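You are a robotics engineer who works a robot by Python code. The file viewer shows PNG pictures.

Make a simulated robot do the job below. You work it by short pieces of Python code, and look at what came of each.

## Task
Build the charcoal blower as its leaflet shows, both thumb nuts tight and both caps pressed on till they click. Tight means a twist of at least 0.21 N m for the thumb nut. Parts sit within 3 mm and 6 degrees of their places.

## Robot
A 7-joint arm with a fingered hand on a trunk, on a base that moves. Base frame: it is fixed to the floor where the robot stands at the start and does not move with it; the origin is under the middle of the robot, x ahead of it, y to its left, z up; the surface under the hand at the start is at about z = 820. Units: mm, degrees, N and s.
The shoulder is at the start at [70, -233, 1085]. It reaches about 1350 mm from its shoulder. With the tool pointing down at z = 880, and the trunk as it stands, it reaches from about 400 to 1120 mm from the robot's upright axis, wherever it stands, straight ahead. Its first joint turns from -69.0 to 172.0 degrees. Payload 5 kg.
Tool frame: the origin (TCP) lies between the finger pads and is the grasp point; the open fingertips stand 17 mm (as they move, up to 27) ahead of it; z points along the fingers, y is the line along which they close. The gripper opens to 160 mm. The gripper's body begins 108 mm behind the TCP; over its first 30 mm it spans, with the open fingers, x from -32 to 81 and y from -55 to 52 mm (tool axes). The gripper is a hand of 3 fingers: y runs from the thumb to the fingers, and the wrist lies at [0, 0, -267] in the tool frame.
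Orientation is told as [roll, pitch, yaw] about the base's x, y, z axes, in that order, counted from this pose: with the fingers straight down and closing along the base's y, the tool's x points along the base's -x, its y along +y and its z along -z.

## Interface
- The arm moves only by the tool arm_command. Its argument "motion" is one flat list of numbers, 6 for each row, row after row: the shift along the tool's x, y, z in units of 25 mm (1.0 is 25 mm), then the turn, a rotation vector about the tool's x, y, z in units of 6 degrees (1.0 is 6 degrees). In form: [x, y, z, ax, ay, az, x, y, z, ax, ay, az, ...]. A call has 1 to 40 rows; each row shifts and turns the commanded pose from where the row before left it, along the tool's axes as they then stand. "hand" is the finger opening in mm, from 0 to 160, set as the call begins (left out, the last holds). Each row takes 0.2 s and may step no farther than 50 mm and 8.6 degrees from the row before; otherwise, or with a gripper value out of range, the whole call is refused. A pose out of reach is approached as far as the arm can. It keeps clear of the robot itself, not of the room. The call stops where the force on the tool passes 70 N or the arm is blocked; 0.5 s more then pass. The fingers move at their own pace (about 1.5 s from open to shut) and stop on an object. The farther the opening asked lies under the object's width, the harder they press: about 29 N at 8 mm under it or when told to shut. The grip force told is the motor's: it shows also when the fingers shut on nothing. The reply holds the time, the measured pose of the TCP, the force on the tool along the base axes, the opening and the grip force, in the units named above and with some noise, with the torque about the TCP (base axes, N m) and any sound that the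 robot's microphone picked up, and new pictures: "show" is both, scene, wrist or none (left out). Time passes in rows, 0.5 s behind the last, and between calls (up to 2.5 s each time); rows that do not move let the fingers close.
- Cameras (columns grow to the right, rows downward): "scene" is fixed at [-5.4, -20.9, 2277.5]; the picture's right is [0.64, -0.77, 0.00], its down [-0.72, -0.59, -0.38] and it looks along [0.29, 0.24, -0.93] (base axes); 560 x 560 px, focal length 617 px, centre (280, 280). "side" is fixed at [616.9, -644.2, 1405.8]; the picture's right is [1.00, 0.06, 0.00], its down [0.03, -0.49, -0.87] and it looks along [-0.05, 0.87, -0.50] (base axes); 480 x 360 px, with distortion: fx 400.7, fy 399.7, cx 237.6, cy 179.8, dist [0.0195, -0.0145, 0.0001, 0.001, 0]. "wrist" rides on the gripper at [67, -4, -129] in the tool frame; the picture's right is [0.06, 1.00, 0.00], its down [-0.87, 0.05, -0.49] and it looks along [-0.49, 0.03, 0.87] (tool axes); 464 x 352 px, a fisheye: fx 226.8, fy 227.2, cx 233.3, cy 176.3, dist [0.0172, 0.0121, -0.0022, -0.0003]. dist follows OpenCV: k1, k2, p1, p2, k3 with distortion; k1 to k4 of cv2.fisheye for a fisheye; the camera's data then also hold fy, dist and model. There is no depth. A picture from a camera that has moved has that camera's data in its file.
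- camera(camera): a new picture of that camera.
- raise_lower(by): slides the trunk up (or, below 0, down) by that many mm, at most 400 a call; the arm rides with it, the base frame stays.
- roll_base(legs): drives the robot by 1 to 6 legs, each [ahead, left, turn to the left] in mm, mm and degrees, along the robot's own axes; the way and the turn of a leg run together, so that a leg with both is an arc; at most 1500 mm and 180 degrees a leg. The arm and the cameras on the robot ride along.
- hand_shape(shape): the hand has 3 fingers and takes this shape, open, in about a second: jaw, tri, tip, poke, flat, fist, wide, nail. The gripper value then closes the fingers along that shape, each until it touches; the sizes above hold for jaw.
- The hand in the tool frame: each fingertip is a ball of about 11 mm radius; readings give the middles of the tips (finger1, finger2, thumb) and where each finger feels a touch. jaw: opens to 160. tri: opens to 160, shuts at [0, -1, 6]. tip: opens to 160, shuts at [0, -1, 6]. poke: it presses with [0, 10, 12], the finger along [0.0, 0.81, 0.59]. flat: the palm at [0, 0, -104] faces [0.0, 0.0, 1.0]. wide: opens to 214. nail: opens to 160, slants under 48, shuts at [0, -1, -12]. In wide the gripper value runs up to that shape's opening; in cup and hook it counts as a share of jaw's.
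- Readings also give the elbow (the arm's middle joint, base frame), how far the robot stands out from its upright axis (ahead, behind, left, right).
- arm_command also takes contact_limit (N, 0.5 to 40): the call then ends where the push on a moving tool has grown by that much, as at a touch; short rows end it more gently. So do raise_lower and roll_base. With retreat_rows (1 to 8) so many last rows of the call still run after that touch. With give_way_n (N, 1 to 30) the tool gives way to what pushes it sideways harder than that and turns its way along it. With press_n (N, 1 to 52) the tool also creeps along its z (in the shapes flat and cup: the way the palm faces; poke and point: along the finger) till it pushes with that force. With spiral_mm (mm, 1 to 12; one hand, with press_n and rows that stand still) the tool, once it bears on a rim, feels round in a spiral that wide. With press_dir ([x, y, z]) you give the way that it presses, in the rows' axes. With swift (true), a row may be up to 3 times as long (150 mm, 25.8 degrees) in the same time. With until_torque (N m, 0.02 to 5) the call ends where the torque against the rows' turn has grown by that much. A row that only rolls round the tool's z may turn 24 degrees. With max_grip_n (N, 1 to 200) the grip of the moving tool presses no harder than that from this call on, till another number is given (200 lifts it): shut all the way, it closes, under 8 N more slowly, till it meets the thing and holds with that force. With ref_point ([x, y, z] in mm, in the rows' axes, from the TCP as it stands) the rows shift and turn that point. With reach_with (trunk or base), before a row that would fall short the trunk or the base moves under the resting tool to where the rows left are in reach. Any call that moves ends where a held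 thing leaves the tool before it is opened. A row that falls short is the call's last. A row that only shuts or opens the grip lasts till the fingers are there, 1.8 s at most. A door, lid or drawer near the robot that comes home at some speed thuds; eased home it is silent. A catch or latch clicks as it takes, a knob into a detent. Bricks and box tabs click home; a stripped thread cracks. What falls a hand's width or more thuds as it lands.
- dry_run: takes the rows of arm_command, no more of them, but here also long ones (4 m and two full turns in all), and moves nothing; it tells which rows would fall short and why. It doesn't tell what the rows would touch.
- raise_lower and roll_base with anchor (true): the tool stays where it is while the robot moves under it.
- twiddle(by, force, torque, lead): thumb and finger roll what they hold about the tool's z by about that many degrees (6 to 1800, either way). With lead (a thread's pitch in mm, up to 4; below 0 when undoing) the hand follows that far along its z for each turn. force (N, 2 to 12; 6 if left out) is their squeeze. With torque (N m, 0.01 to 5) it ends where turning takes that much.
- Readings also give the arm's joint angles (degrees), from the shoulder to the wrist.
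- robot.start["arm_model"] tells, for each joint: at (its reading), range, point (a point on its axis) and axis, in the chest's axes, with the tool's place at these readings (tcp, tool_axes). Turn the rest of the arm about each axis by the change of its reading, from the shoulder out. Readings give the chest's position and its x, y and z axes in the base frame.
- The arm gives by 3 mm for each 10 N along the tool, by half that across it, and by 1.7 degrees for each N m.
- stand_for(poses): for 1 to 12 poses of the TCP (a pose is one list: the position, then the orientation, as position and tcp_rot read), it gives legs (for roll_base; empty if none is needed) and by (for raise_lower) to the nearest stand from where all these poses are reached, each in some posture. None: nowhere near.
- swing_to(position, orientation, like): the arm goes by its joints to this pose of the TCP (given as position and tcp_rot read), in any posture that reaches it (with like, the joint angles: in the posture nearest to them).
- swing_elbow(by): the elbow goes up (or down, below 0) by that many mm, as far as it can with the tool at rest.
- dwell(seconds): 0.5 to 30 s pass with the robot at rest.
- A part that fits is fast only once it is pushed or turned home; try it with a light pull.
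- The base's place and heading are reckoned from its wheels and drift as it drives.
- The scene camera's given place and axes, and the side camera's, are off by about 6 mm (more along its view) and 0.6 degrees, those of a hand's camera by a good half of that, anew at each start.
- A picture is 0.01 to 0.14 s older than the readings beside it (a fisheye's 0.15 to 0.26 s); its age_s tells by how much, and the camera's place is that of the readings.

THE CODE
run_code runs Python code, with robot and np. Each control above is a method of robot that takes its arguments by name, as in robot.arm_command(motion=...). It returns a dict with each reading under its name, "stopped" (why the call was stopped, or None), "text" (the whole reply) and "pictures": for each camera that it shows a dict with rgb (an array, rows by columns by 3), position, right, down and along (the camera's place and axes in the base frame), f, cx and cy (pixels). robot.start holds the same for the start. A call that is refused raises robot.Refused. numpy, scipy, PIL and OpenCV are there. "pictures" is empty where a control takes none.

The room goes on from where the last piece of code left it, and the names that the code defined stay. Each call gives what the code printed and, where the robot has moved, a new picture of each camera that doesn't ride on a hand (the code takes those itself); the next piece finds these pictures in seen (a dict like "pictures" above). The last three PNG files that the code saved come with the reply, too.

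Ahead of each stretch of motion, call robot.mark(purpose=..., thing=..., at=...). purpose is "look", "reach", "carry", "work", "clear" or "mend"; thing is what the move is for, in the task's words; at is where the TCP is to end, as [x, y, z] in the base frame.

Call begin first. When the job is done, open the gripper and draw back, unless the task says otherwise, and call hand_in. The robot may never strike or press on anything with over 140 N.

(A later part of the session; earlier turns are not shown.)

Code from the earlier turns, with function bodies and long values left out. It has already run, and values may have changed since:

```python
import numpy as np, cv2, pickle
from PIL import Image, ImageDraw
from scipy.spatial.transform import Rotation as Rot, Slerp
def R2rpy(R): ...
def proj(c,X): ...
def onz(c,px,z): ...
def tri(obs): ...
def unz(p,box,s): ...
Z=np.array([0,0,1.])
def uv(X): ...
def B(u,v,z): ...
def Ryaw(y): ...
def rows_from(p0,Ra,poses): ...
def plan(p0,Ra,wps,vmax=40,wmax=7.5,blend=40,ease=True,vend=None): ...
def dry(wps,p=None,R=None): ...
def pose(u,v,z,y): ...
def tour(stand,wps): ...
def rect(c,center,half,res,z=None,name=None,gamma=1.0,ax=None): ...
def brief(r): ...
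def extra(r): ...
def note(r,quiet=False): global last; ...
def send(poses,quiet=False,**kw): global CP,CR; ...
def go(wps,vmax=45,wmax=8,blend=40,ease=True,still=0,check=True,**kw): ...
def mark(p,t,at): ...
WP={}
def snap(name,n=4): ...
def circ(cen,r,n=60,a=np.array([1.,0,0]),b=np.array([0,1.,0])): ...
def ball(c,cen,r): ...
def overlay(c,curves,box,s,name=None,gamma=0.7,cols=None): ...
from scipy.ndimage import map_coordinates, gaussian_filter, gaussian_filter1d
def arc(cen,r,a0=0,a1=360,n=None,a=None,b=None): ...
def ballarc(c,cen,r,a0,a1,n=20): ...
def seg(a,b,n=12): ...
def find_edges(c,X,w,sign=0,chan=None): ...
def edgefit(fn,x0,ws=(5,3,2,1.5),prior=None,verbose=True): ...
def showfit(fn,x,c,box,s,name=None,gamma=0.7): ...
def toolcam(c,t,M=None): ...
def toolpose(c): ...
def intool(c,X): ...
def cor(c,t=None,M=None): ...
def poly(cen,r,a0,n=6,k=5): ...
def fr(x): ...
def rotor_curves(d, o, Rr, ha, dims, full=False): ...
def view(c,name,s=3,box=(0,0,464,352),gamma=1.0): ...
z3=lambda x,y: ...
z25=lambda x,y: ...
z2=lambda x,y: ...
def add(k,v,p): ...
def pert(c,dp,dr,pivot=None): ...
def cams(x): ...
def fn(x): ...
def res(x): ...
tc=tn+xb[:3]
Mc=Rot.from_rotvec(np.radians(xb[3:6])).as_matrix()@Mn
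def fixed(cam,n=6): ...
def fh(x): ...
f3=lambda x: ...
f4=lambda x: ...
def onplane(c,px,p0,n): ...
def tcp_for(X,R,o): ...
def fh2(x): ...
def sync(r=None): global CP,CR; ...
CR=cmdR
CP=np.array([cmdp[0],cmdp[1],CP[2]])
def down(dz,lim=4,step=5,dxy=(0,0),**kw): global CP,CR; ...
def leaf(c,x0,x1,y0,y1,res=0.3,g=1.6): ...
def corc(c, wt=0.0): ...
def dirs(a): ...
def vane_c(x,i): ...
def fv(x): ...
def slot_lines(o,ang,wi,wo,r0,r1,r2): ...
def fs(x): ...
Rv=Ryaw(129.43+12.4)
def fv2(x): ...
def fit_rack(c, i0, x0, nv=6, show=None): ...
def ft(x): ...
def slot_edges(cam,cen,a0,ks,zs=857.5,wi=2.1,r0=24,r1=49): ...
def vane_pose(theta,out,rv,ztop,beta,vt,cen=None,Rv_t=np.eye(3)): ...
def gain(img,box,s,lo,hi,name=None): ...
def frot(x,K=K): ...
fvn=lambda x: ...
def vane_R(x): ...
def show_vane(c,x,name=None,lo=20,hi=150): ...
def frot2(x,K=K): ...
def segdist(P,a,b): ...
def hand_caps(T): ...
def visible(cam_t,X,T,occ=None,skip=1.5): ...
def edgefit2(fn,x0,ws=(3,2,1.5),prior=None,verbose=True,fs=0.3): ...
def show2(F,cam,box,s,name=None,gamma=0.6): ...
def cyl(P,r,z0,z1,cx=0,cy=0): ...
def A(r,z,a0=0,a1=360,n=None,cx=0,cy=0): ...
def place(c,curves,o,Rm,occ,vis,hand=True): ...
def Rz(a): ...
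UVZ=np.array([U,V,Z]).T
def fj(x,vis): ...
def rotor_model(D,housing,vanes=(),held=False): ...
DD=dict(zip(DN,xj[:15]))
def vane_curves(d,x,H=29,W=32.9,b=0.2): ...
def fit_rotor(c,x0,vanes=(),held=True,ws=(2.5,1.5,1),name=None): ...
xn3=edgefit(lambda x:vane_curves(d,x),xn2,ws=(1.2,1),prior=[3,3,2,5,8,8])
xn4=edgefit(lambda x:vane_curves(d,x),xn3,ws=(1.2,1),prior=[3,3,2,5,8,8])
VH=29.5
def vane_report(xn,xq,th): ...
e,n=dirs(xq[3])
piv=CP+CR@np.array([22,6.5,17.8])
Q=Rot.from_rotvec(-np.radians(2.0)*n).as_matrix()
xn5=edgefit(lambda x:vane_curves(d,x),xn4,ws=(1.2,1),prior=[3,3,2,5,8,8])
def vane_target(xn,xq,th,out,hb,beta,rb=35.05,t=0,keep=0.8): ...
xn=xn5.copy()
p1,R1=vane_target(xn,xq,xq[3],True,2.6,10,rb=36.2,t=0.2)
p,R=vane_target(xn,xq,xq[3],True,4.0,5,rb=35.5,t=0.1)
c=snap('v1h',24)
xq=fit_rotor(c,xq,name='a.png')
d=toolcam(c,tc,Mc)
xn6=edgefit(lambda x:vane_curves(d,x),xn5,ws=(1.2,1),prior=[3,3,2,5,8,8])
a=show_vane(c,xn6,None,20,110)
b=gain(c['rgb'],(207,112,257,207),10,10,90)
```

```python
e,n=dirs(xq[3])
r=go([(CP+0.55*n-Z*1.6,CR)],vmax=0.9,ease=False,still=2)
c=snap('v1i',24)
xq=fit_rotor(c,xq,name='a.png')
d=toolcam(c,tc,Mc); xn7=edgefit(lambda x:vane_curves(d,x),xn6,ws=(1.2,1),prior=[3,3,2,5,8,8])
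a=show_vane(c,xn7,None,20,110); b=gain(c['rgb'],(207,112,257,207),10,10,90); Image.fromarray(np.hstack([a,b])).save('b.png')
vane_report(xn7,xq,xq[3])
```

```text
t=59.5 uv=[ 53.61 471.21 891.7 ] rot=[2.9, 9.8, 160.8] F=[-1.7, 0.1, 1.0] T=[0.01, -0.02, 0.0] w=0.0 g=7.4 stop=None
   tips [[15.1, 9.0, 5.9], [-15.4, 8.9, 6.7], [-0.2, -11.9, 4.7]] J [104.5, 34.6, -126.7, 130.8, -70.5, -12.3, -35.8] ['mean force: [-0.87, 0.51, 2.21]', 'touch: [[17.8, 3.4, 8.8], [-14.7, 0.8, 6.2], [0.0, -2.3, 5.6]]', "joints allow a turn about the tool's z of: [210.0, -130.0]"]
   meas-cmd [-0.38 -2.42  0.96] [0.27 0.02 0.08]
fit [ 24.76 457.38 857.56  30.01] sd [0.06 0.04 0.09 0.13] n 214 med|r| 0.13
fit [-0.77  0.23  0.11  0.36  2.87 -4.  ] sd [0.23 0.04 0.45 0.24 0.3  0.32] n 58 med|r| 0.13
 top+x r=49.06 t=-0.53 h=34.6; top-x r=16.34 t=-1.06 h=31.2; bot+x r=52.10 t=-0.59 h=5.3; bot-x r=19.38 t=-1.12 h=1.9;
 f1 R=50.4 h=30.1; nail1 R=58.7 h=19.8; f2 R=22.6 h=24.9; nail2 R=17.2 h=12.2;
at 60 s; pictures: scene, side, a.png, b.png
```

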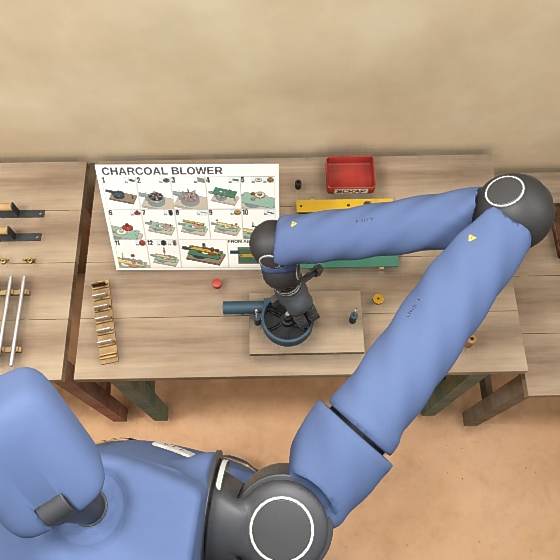

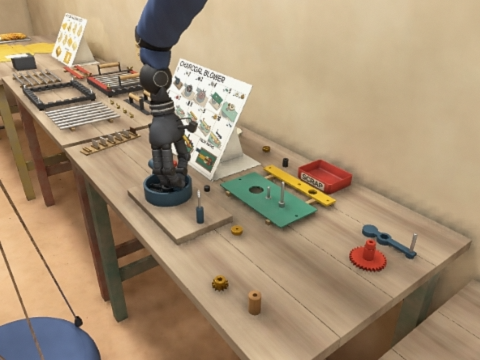

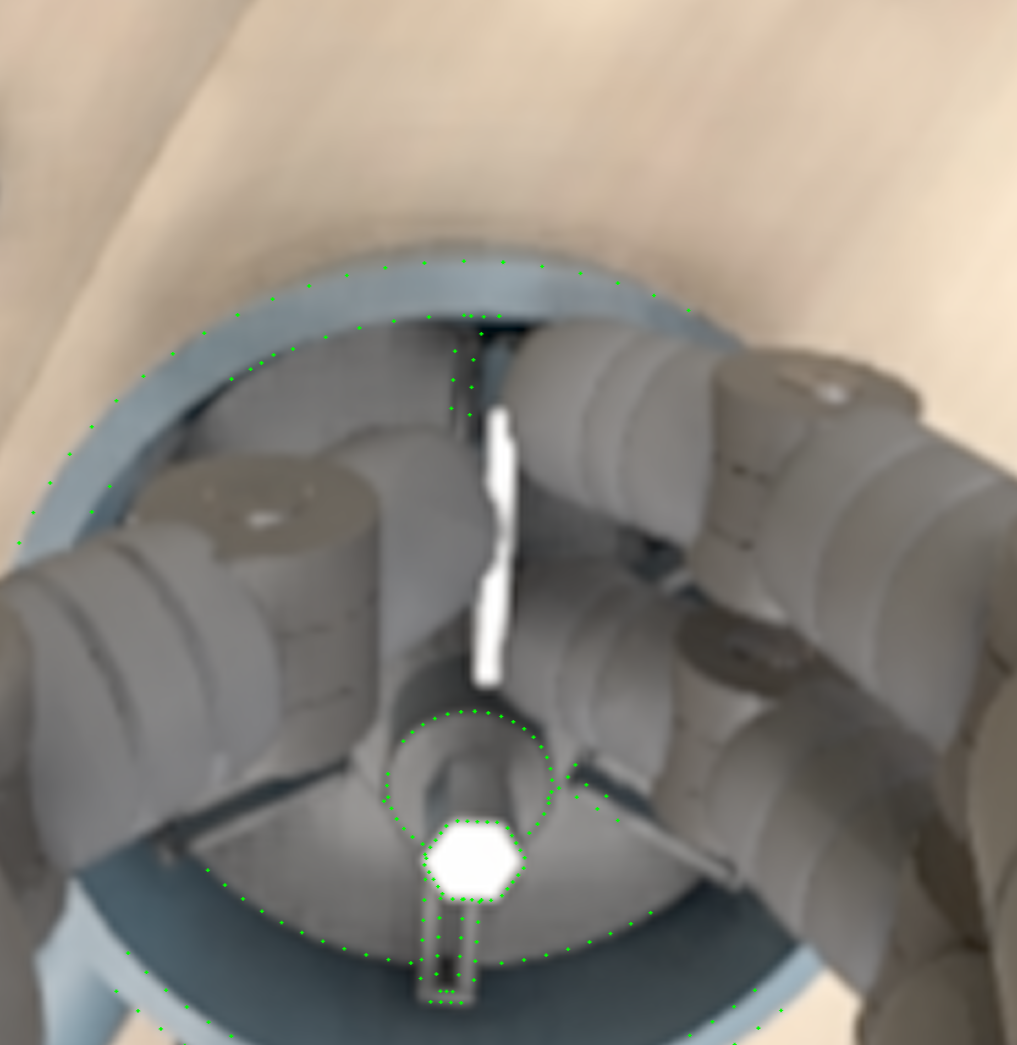

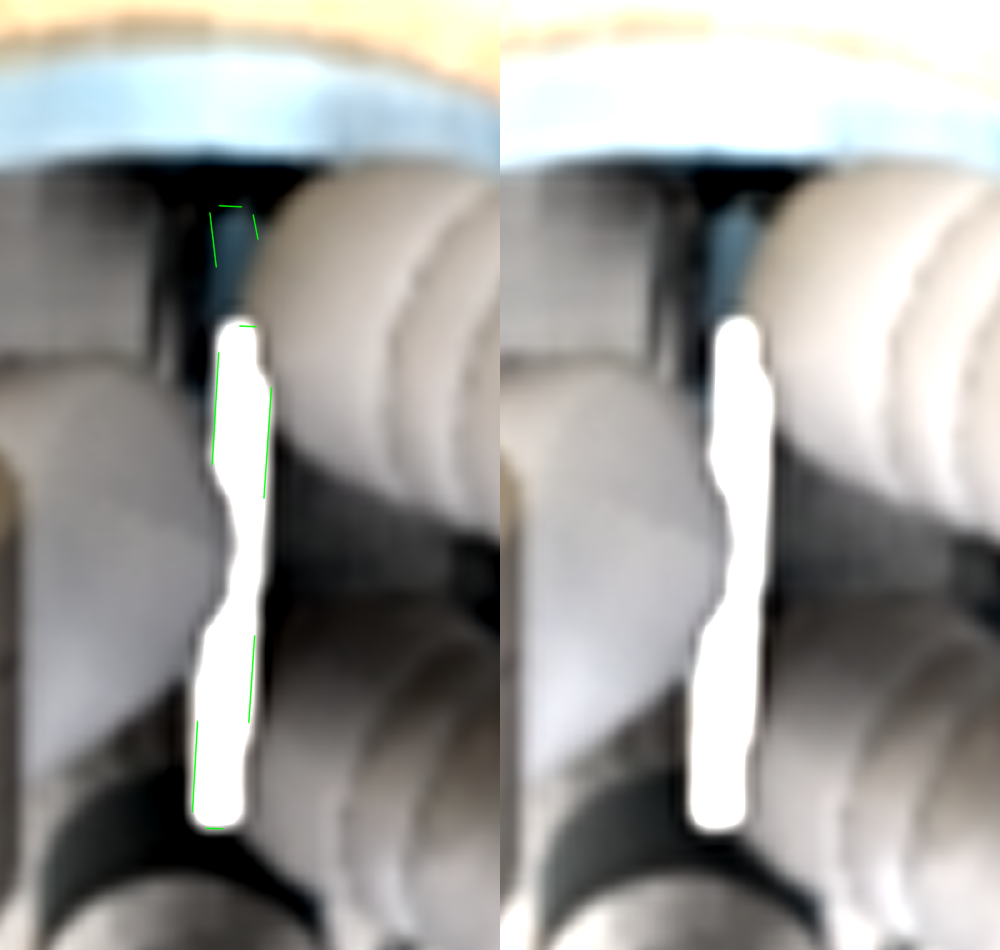

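```python
def vmeas(name,xn,vanes=(),n=16,th=0,show=True):
    global xq
    c=snap(name,n); xq=fit_rotor(c,xq,vanes,name='a.png' if show else None,ws=(2,1.2))
    d=toolcam(c,tc,Mc); x=edgefit(lambda x:vane_curves(d,x),xn,ws=(1.5,1),prior=[3,3,2,5,8,8])
    if show:
        a=show_vane(c,x,None,20,110); b=gain(c['rgb'],(207,112,257,207),10,10,90); Image.fromarray(np.hstack([a,b])).save('b.png')
    vane_report(x,xq,xq[3]+th); return x
e,n=dirs(xq[3])
r=go([(CP+0.35*n-0.2*e+Z*1.2,CR)],vmax=1.5,ease=False,still=2)
xn8=vmeas('v1j',xn7)
```

```text
t=60.2 uv=[ 54.24 473.41 891.9 ] rot=[2.9, 9.8, 160.8] F=[-0.4, 0.2, 0.2] T=[-0.04, 0.04, -0.03] w=0.0 g=8.2 stop=None
   tips [[15.1, 9.0, 5.9], [-15.4, 8.9, 6.7], [0.0, -10.9, 5.3]] J [104.5, 34.6, -126.6, 130.9, -70.5, -12.3, -35.8] ['mean force: [-0.46, 0.85, 0.28]', 'touch: [[15.9, 1.8, 6.7], [-15.4, 0.9, 5.7], [0.0, -2.7, 4.8]]', "joints allow a turn about the tool's z of: [210.0, -130.0]"]
   meas-cmd [ 0.61 -0.43 -0.04] [0.27 0.02 0.08]
fit [ 24.35 457.57 858.1   30.08] sd [0.06 0.04 0.1  0.11] n 214 med|r| 0.16
fit [-0.96  0.32  0.56  0.51  3.1  -4.6 ] sd [0.23 0.04 0.44 0.24 0.26 0.31] n 60 med|r| 0.10
 top+x r=49.03 t=-0.75 h=34.7; top-x r=16.27 t=-1.17 h=31.6; bot+x r=51.76 t=-0.70 h=5.3; bot-x r=19.01 t=-1.12 h=2.2;
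 f1 R=50.5 h=30.7; nail1 R=58.8 h=20.5; f2 R=22.6 h=25.6; nail2 R=17.2 h=12.9;
at 60 s; pictures: scene, side, a.png, b.png
```

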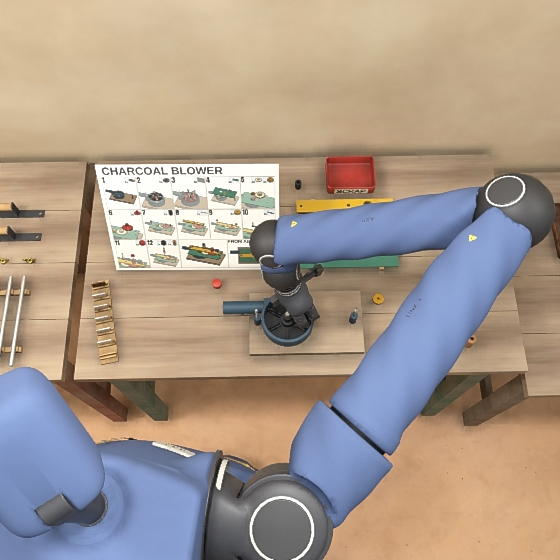

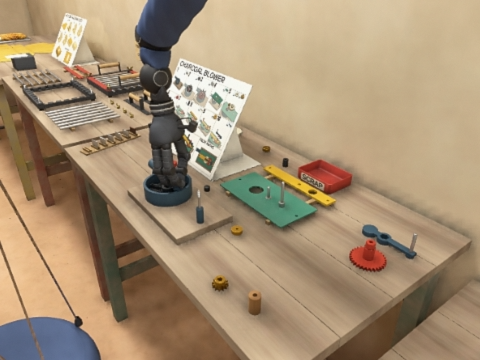

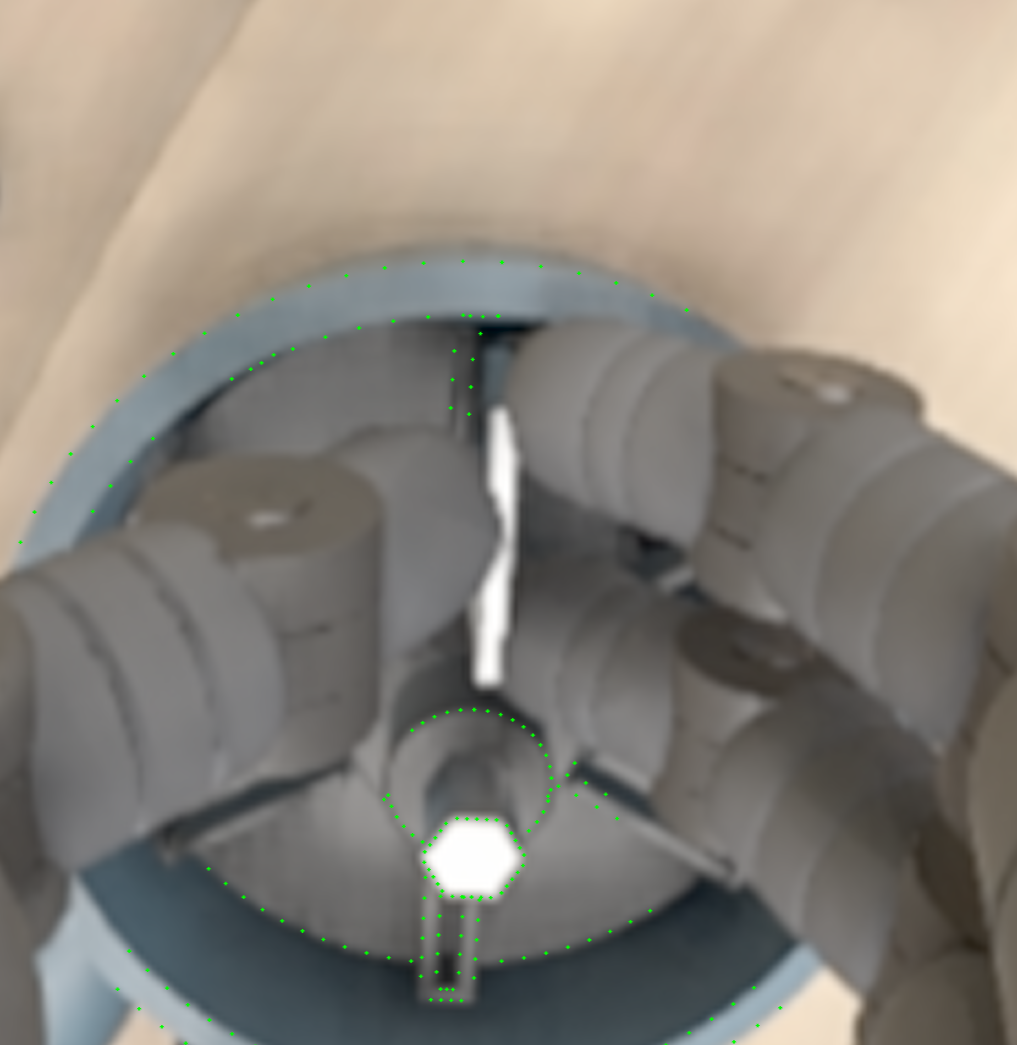

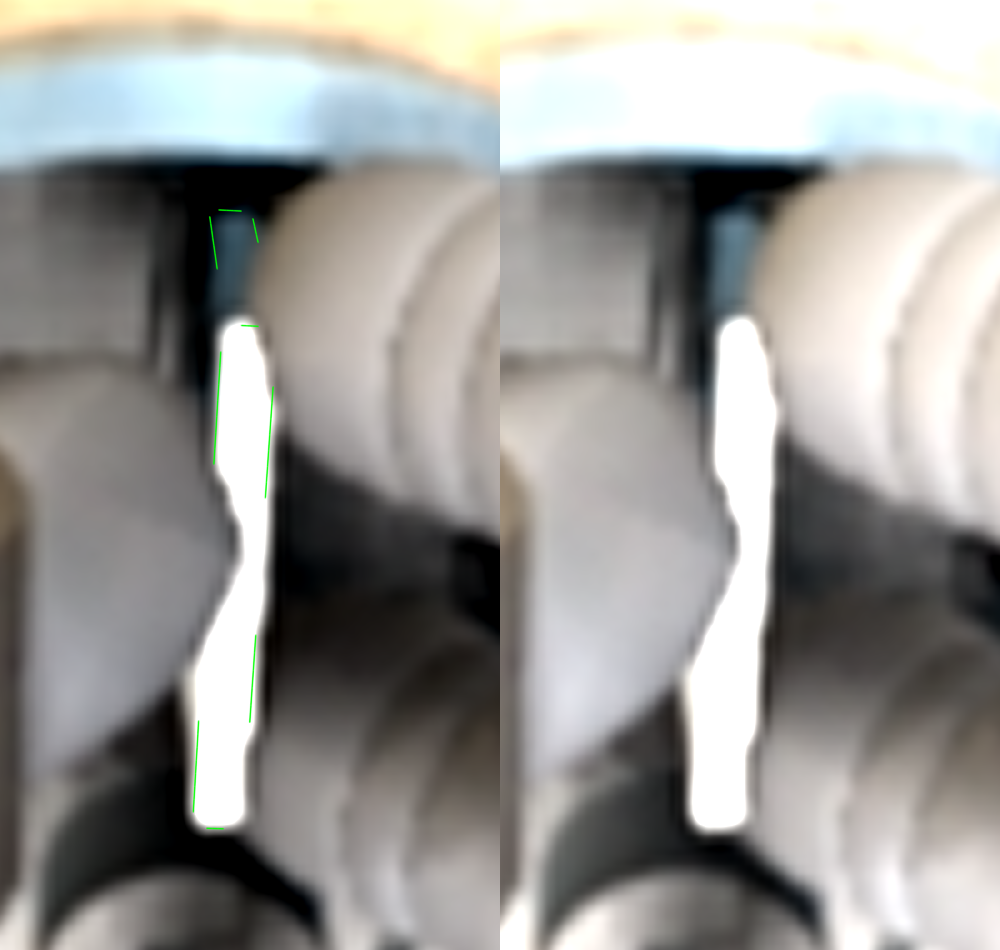

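```python
e,n=dirs(xq[3])
r=go([(CP+1.0*n+Z*0.2,Rz(-0.5)@CR)],vmax=1.5,ease=False,still=2)
xn9=vmeas('v1k',xn8)
```

```text
t=60.9 uv=[ 54.88 472.76 891.6 ] rot=[3.1, 10.0, 160.4] F=[0.7, -0.6, -0.5] T=[0.01, -0.03, 0.02] w=0.0 g=8.1 stop=None
   tips [[15.1, 9.0, 5.9], [-15.4, 8.9, 6.7], [0.0, -10.9, 5.3]] J [104.5, 34.1, -126.6, 130.7, -70.9, -12.1, -35.0] ['mean force: [0.69, -0.68, 0.11]', 'touch: [[15.1, 1.3, 6.3], [-14.5, 1.1, 6.0], [0.0, -1.7, 5.5]]', "joints allow a turn about the tool's z of: [210.0, -130.0]"]
   meas-cmd [ 1.74 -1.94 -0.54] [ 0.02 -0.11  0.15]
fit [ 24.44 457.77 859.11  29.35] sd [0.06 0.05 0.09 0.16] n 202 med|r| 0.16
fit [-0.99  0.44  0.56  0.92  3.26 -4.59] sd [0.22 0.04 0.43 0.23 0.27 0.3 ] n 60 med|r| 0.09
 top+x r=48.81 t=0.36 h=33.9; top-x r=16.06 t=0.04 h=30.8; bot+x r=51.56 t=0.52 h=4.5; bot-x r=18.80 t=0.20 h=1.4;
 f1 R=50.1 h=29.9; nail1 R=58.5 h=19.7; f2 R=21.9 h=24.8; nail2 R=16.5 h=12.1;
at 61 s; pictures: scene, side, a.png, b.png
```

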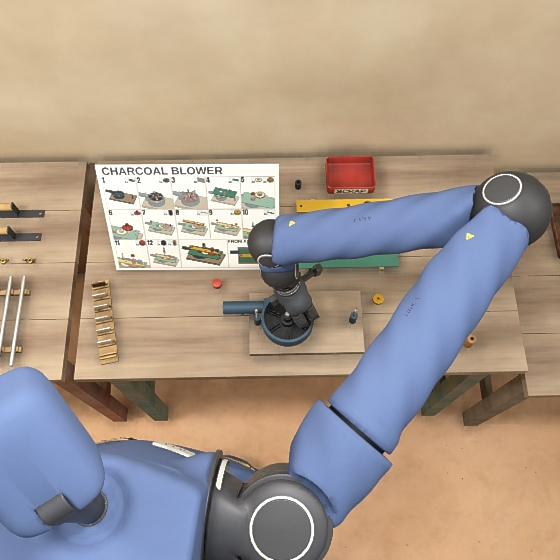

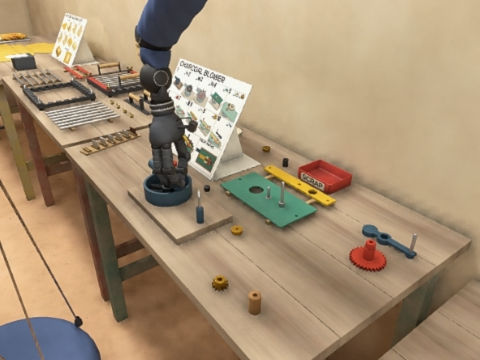

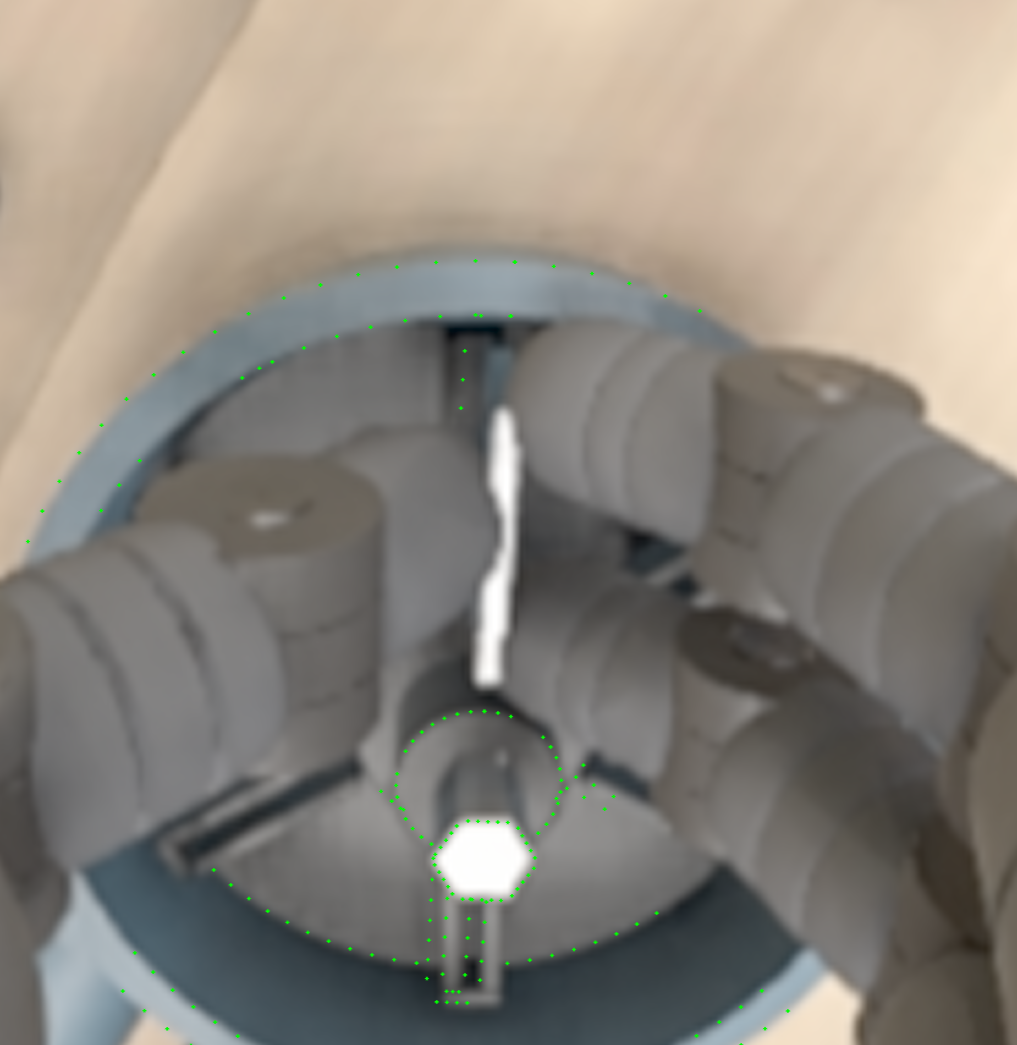

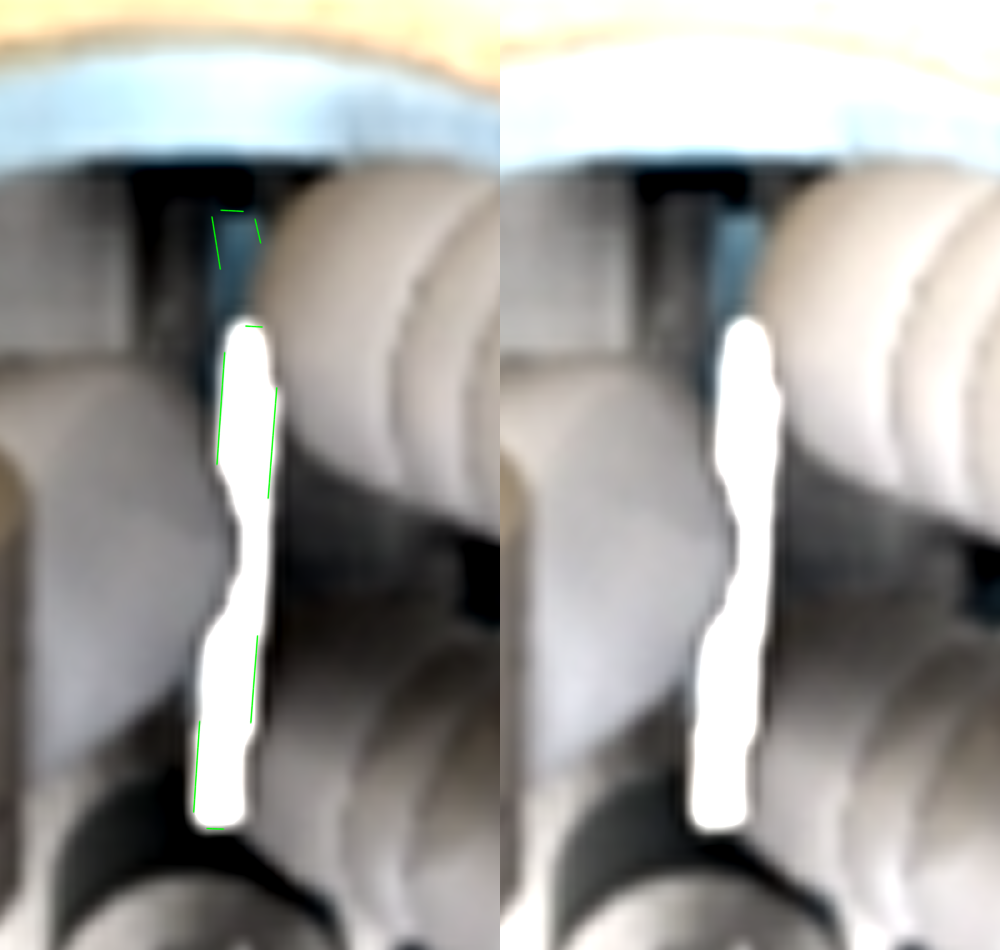

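```python
def fit_rotor(c,x0,vanes=(),held=True,ws=(2,1.2),name=None,scan=6,verbose=True):
    def f(x,vis):
        cv,occ=rotor_model(DD,True,vanes,held); return place(c,cv,B(*x[:3]),UVZ@Rz(x[3]),occ,vis)
    x=np.array(x0,float)
    x=edgefit2(f,x,ws=(3,),prior=[3,3,2,4],verbose=False)
    if scan:
        # phase by the picture's darkness in the slots against their walls
        best=[]; d=toolcam(c,tc,Mc); g=np.log(np.asarray(c['rgb'],float).mean(2)+5)
        for a in np.arange(-scan,scan+.01,0.25):
            cv,occ=rotor_model(DD,True,vanes,held); L=[]
            for k in range(6):
                if k in vanes: continue
                L+=[seg([25,t,0],[49,t,0],10)@Rz(60*k).T for t in (0,3.1,-3.1)]
            F=place(c,L,B(*x[:3]),UVZ@Rz(x[3]+a),occ,True); s=0;m=0
            for k in range(0,len(F),3):
                ok=F[k][2]&F[k+1][2]&F[k+2][2]
                if ok.any():
                    v=[map_coordinates(g,proj(d,F[k+j][1][ok]).T[::-1],order=1,mode='nearest') for j in range(3)]; s+=np.minimum(v[1]-v[0],v[2]-v[0]).sum(); m+=ok.sum()
            best.append((s/max(m,1),a))
        x[3]+=max(best)[1]
    x=edgefit2(f,x,ws=ws,prior=[3,3,2,1],verbose=verbose)
    if name: show2(f(x,True),c,(140,70,325,260),5.5,name)
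    return x
xq=fit_rotor(WP['v1k'],xq,name='c.png',ws=(1.2,1))
e,n=dirs(xq[3]); xn=xn9.copy()
RA=12.45; er,nr=dirs(RA); V0=B(-410.5,373.3,855.7)+Rv@np.array([-0.9,-0.4,0])
x2=xn.copy(); R=Ryaw(129.43+RA)@vane_R(x2).T; p=V0+Z*22-R@xn[:3]
mark('mend','vane',p-Z*22)
r=go([(CP+Z*10+e*0.8,CR),(CP+Z*90,CR),(B(-140,440,985),Ryaw(150)),(p+Z*60,R),(p,R)],vmax=42,blend=45,still=2)
c=snap('r5',12); view(c,'a.png',6,(130,90,350,240))
```

```text
fit [ 24.4  457.74 859.08  32.77] sd [0.06 0.04 0.09 0.1 ] n 219 med|r| 0.15
t=65.2 uv=[-411.05  372.99  877.7 ] rot=[3.1, 4.5, 142.6] F=[0.2, 0.8, 0.2] T=[0.02, 0.01, 0.0] w=0.0 g=7.6 stop=None
   tips [[15.3, 9.7, 5.8], [-15.4, 8.9, 6.7], [0.0, -10.9, 5.3]] J [97.7, -13.6, -112.3, 114.5, -68.6, 1.2, 16.2] ['mean force: [-0.49, -0.14, -0.35]', 'touch: [[15.3, 1.2, 5.6], [-14.8, 1.6, 6.0], [0.5, -1.7, 5.0]]', "joints allow a turn about the tool's z of: [160.0, -190.0]"]
   meas-cmd [-0.39 -1.18 -0.61] [ 0.22 -0.09 -0.18]
at 65 s; pictures: scene, side, c.png, a.png
```

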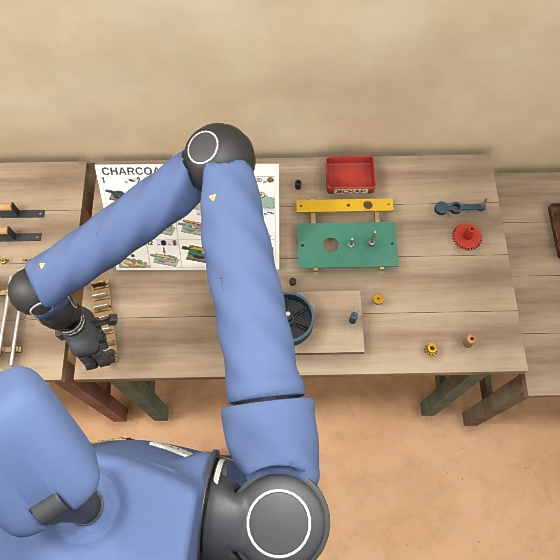

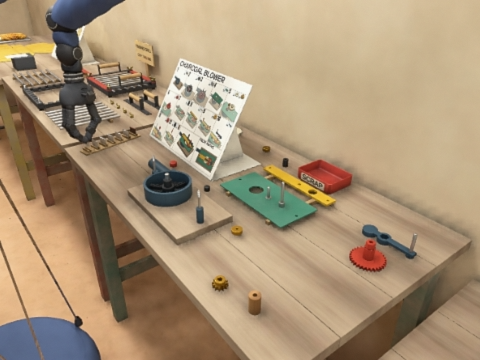

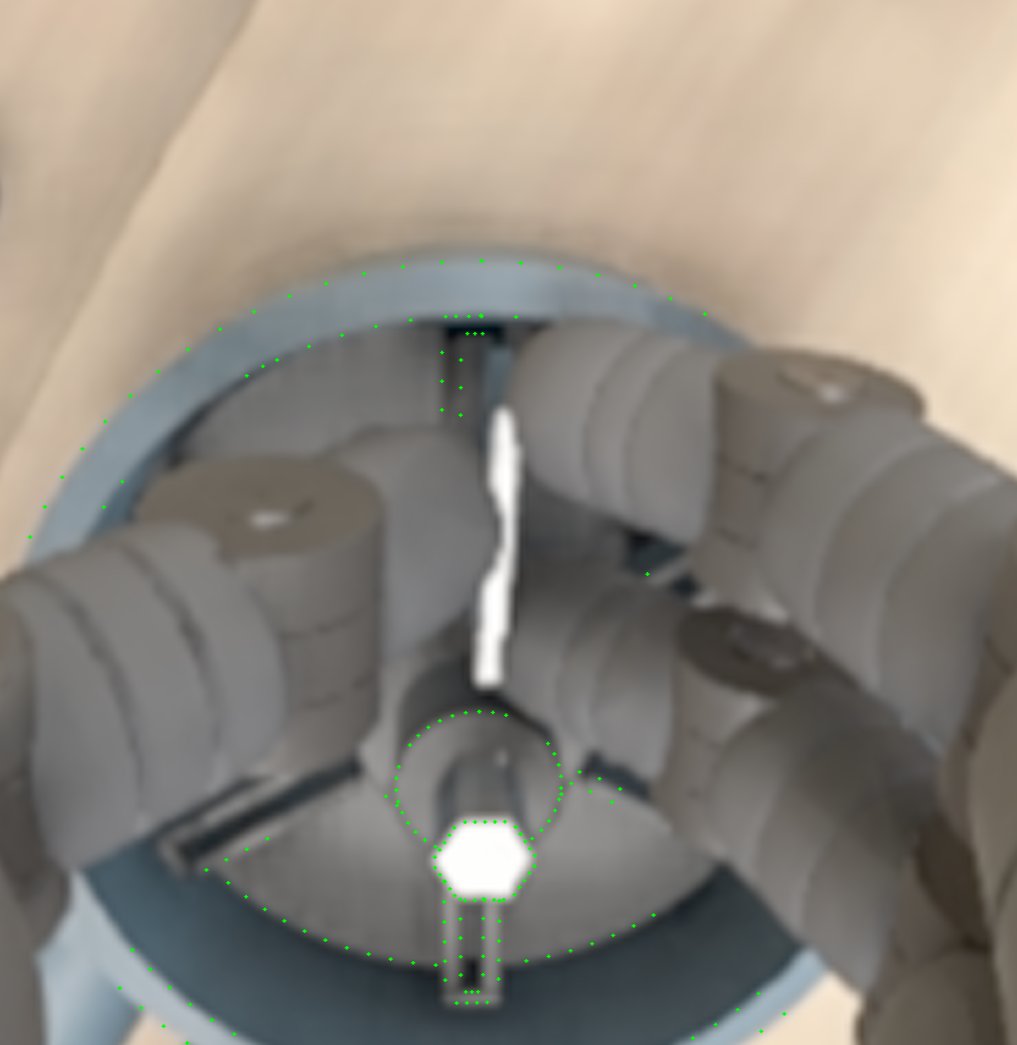

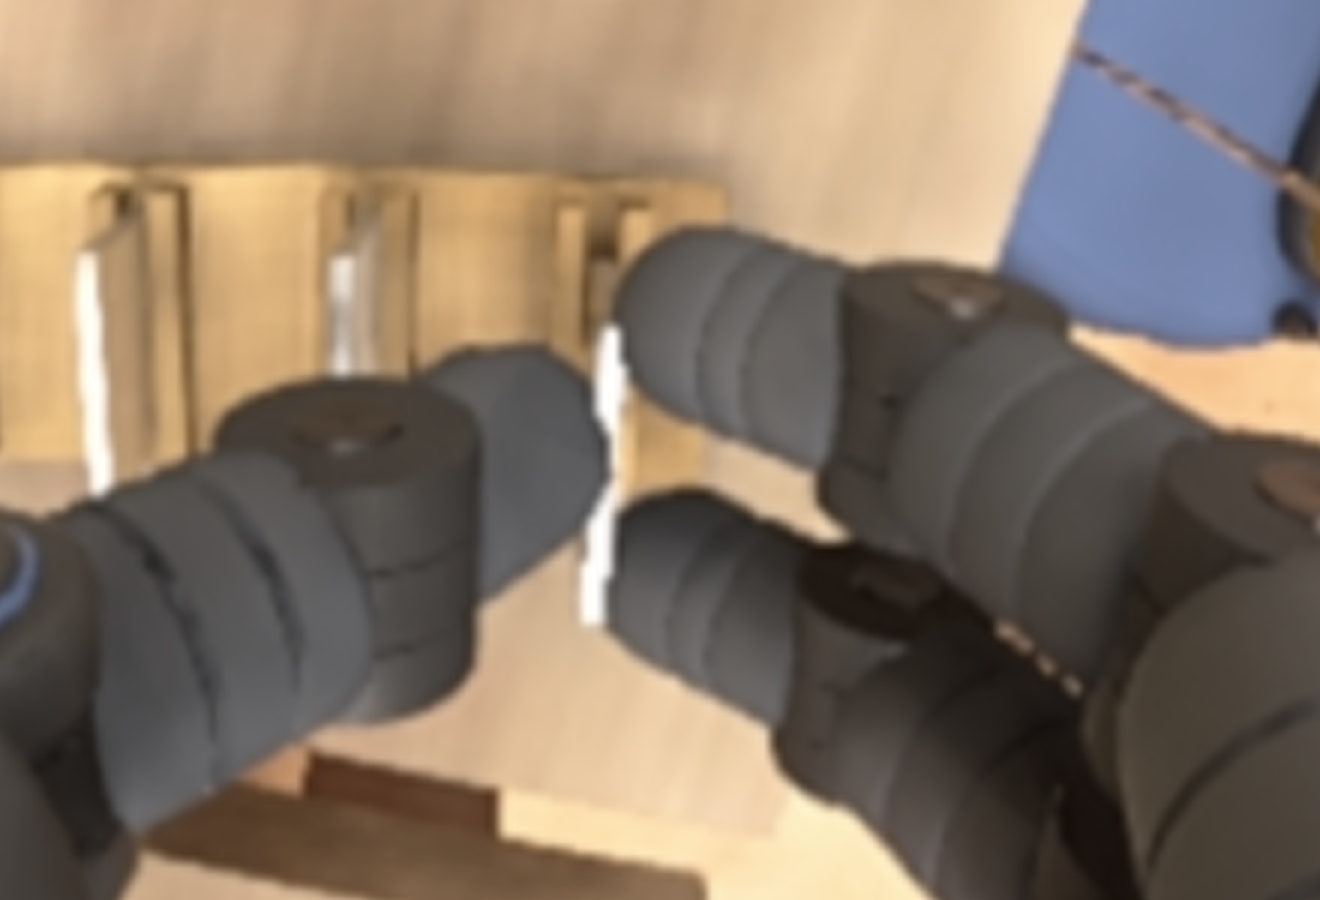

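```python
r=down(20,lim=2.5,step=4)
if not r['stopped']:
    r=send([(CP,CR)],hand=8)
    pg=V0-Rv@np.array([1.6,-0.6,3.7]); print(uv(CP),uv(pg))
    r=go([(pg,Rv)],vmax=3,wmax=3,ease=False,still=2)
    c=snap('r6',12); view(c,'b.png',6,(130,90,350,240)); xk=fit_rack(c,0,[1.6,-0.6,3.7,0,33,0],show='a.png')
```

```text
t=66.6 uv=[-411.51  373.38  857.6 ] rot=[3.1, 4.4, 142.8] F=[-0.6, -0.6, 0.4] T=[0.0, 0.04, 0.02] w=0.0 g=7.7 stop=None
   tips [[15.1, 10.1, 6.7], [-15.4, 8.9, 6.7], [0.0, -10.9, 5.3]] J [96.2, -13.9, -113.8, 113.4, -68.0, -0.2, 15.4] ['touch: [[15.2, 0.1, 5.1], [-15.7, 1.0, 6.4], [0.1, -2.2, 5.2]]', "joints allow a turn about the tool's z of: [160.0, -190.0]"]
   meas-cmd [-0.86 -0.8  -0.71] [ 0.28 -0.01  0.02]
t=67.7 uv=[-411.47  373.59  857.8 ] rot=[3.1, 4.5, 142.7] F=[0.0, 0.0, 0.9] T=[0.02, 0.05, 0.0] w=6.7 g=0.0 stop=None
   tips [[15.0, 15.6, 7.4], [-15.5, 14.1, 6.1], [0.2, -15.9, 5.2]] J [96.2, -13.9, -113.8, 113.4, -68.0, -0.2, 15.4] ['mean force: [-0.31, -0.29, 0.04]', "joints allow a turn about the tool's z of: [160.0, -190.0]"]
   meas-cmd [-0.81 -0.59 -0.51] [ 0.22 -0.09 -0.08]
[-410.66  374.18  858.31] [-412.9   372.57  859.4 ]
t=68.7 uv=[-411.4   370.69  859.5 ] rot=[0.1, -0.2, 142.0] F=[-1.0, 0.0, 0.4] T=[-0.01, -0.01, -0.01] w=7.7 g=0.1 stop=None
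   tips [[15.0, 15.6, 7.4], [-15.5, 14.1, 6.1], [0.2, -15.9, 5.2]] J [95.7, -11.4, -113.6, 116.9, -65.4, -5.9, 16.6] ['mean force: [-0.11, -0.03, 0.2]', "joints allow a turn about the tool's z of: [160.0, -190.0]"]
   meas-cmd [ 1.5  -1.88  0.1 ] [0.04 0.22 0.17]
fit [ 1.61  0.42  3.53  0.3  33.04  0.39] sd [0.1  0.1  0.14 0.04 0.1  0.12] n 159 med|r| 0.15
at 69 s; pictures: scene, side, b.png, a.png
```

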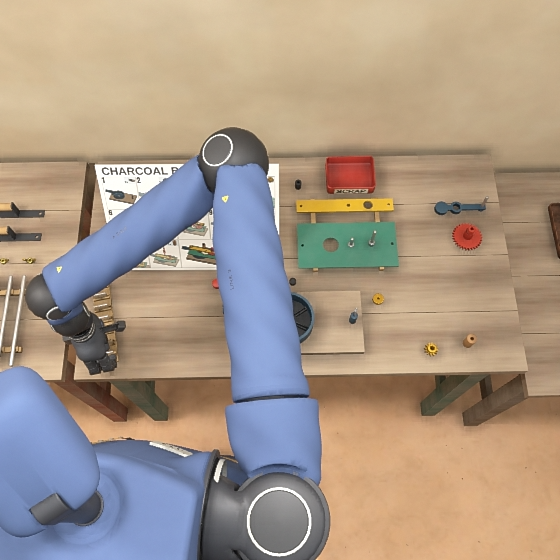

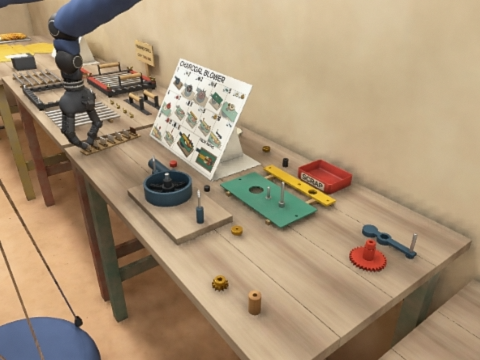

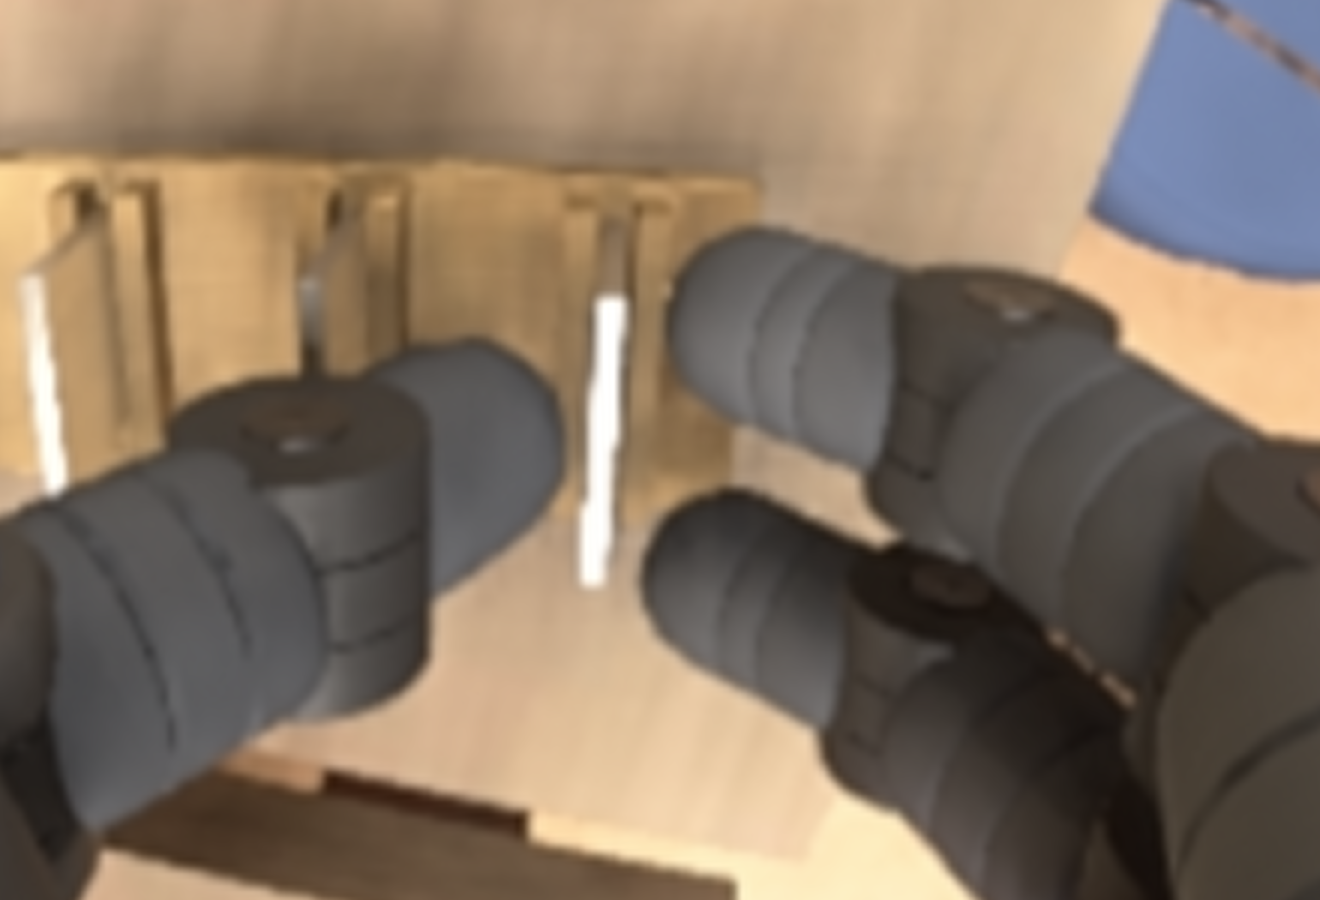

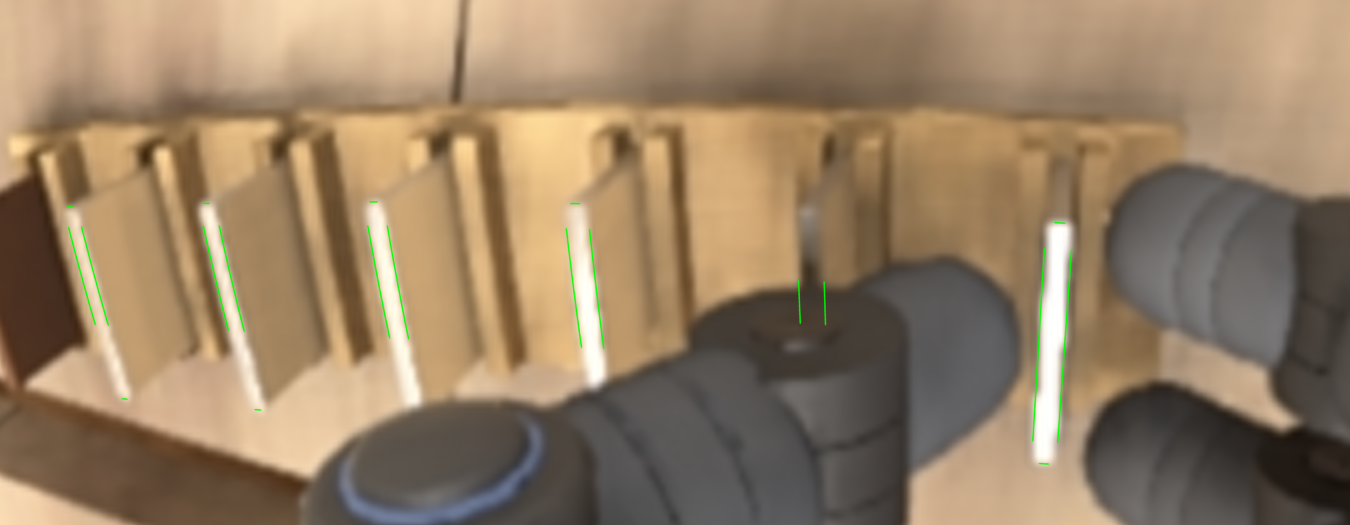

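```python
def carry_vane(th,out,xn,hb=13,rb=36.6,beta=2.5,mid=True):
    p,R=vane_target(xn,xq,th,out,hb,beta,rb=rb)
    mark('carry','vane',p-Z*(hb+2))
    ymid=(R2rpy(CR)[2]%360*0.35+ (129.43+th+(0 if out else 180))%360*0.65)
    return go([(CP+Z*80,CR),(B(-130,430,985),Ryaw(ymid)),(p+Z*65,R),(p,R)],vmax=42,blend=45,still=2)
r=send([(CP,CR)],hand=0,max_grip_n=8)
xn=np.array([1.6,0.8,3.5,0.9,2.3,0]); xq=np.array([23.9,456.9,858.2,32.8])
r=carry_vane(32.8,True,xn)
xn=vmeas('v1l',xn)
```

```text
t=69.6 uv=[-411.04  370.65  859.4 ] rot=[0.1, -0.2, 142.0] F=[-0.2, -0.2, 0.0] T=[0.0, 0.01, 0.05] w=0.1 g=7.8 stop=None
   tips [[14.4, 10.6, 6.4], [-15.1, 9.8, 6.5], [-0.4, -12.1, 5.5]] J [95.7, -11.4, -113.6, 116.9, -65.4, -5.9, 16.6] ['mean force: [0.03, -0.24, 0.12]', 'touch: [[14.3, 1.0, 6.1], [-14.5, 0.7, 5.6], [-0.2, -1.4, 5.4]]', "joints allow a turn about the tool's z of: [160.0, -190.0]"]
   meas-cmd [ 1.86 -1.92 -0.  ] [0.04 0.22 0.17]
t=74.3 uv=[ 51.72 473.02 904.2 ] rot=[1.9, 2.5, 163.2] F=[0.5, -0.5, 0.2] T=[-0.01, -0.02, 0.01] w=0.1 g=7.9 stop=None
   tips [[14.4, 10.6, 6.4], [-15.1, 9.8, 6.5], [-0.6, -10.0, 5.4]] J [105.5, 40.0, -125.3, 129.9, -66.4, -7.0, -45.2] ['mean force: [0.22, 0.13, -0.46]', 'touch: [[14.7, 0.6, 6.0], [-15.0, 1.0, 5.8], [0.0, -1.9, 4.5]]', "joints allow a turn about the tool's z of: [220.0, -120.0]"]
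   meas-cmd [-0.03 -2.6   0.13] [-0.02 -0.01  0.07]
fit [ 23.64 457.92 858.81  33.62] sd [0.06 0.04 0.09 0.11] n 190 med|r| 0.11
fit [ 0.94  0.71  3.47 -0.22  2.84 -0.29] sd [0.21 0.05 0.45 0.26 0.31 0.29] n 58 med|r| 0.10
 top+x r=50.74 t=-1.56 h=42.5; top-x r=17.86 t=-1.73 h=41.2; bot+x r=51.86 t=-1.06 h=13.0; bot-x r=18.99 t=-1.23 h=11.7;
 f1 R=49.6 h=39.9; nail1 R=56.5 h=28.6; f2 R=21.3 h=38.6; nail2 R=14.4 h=26.7;
at 74 s; pictures: scene, side, a.png, b.png
```

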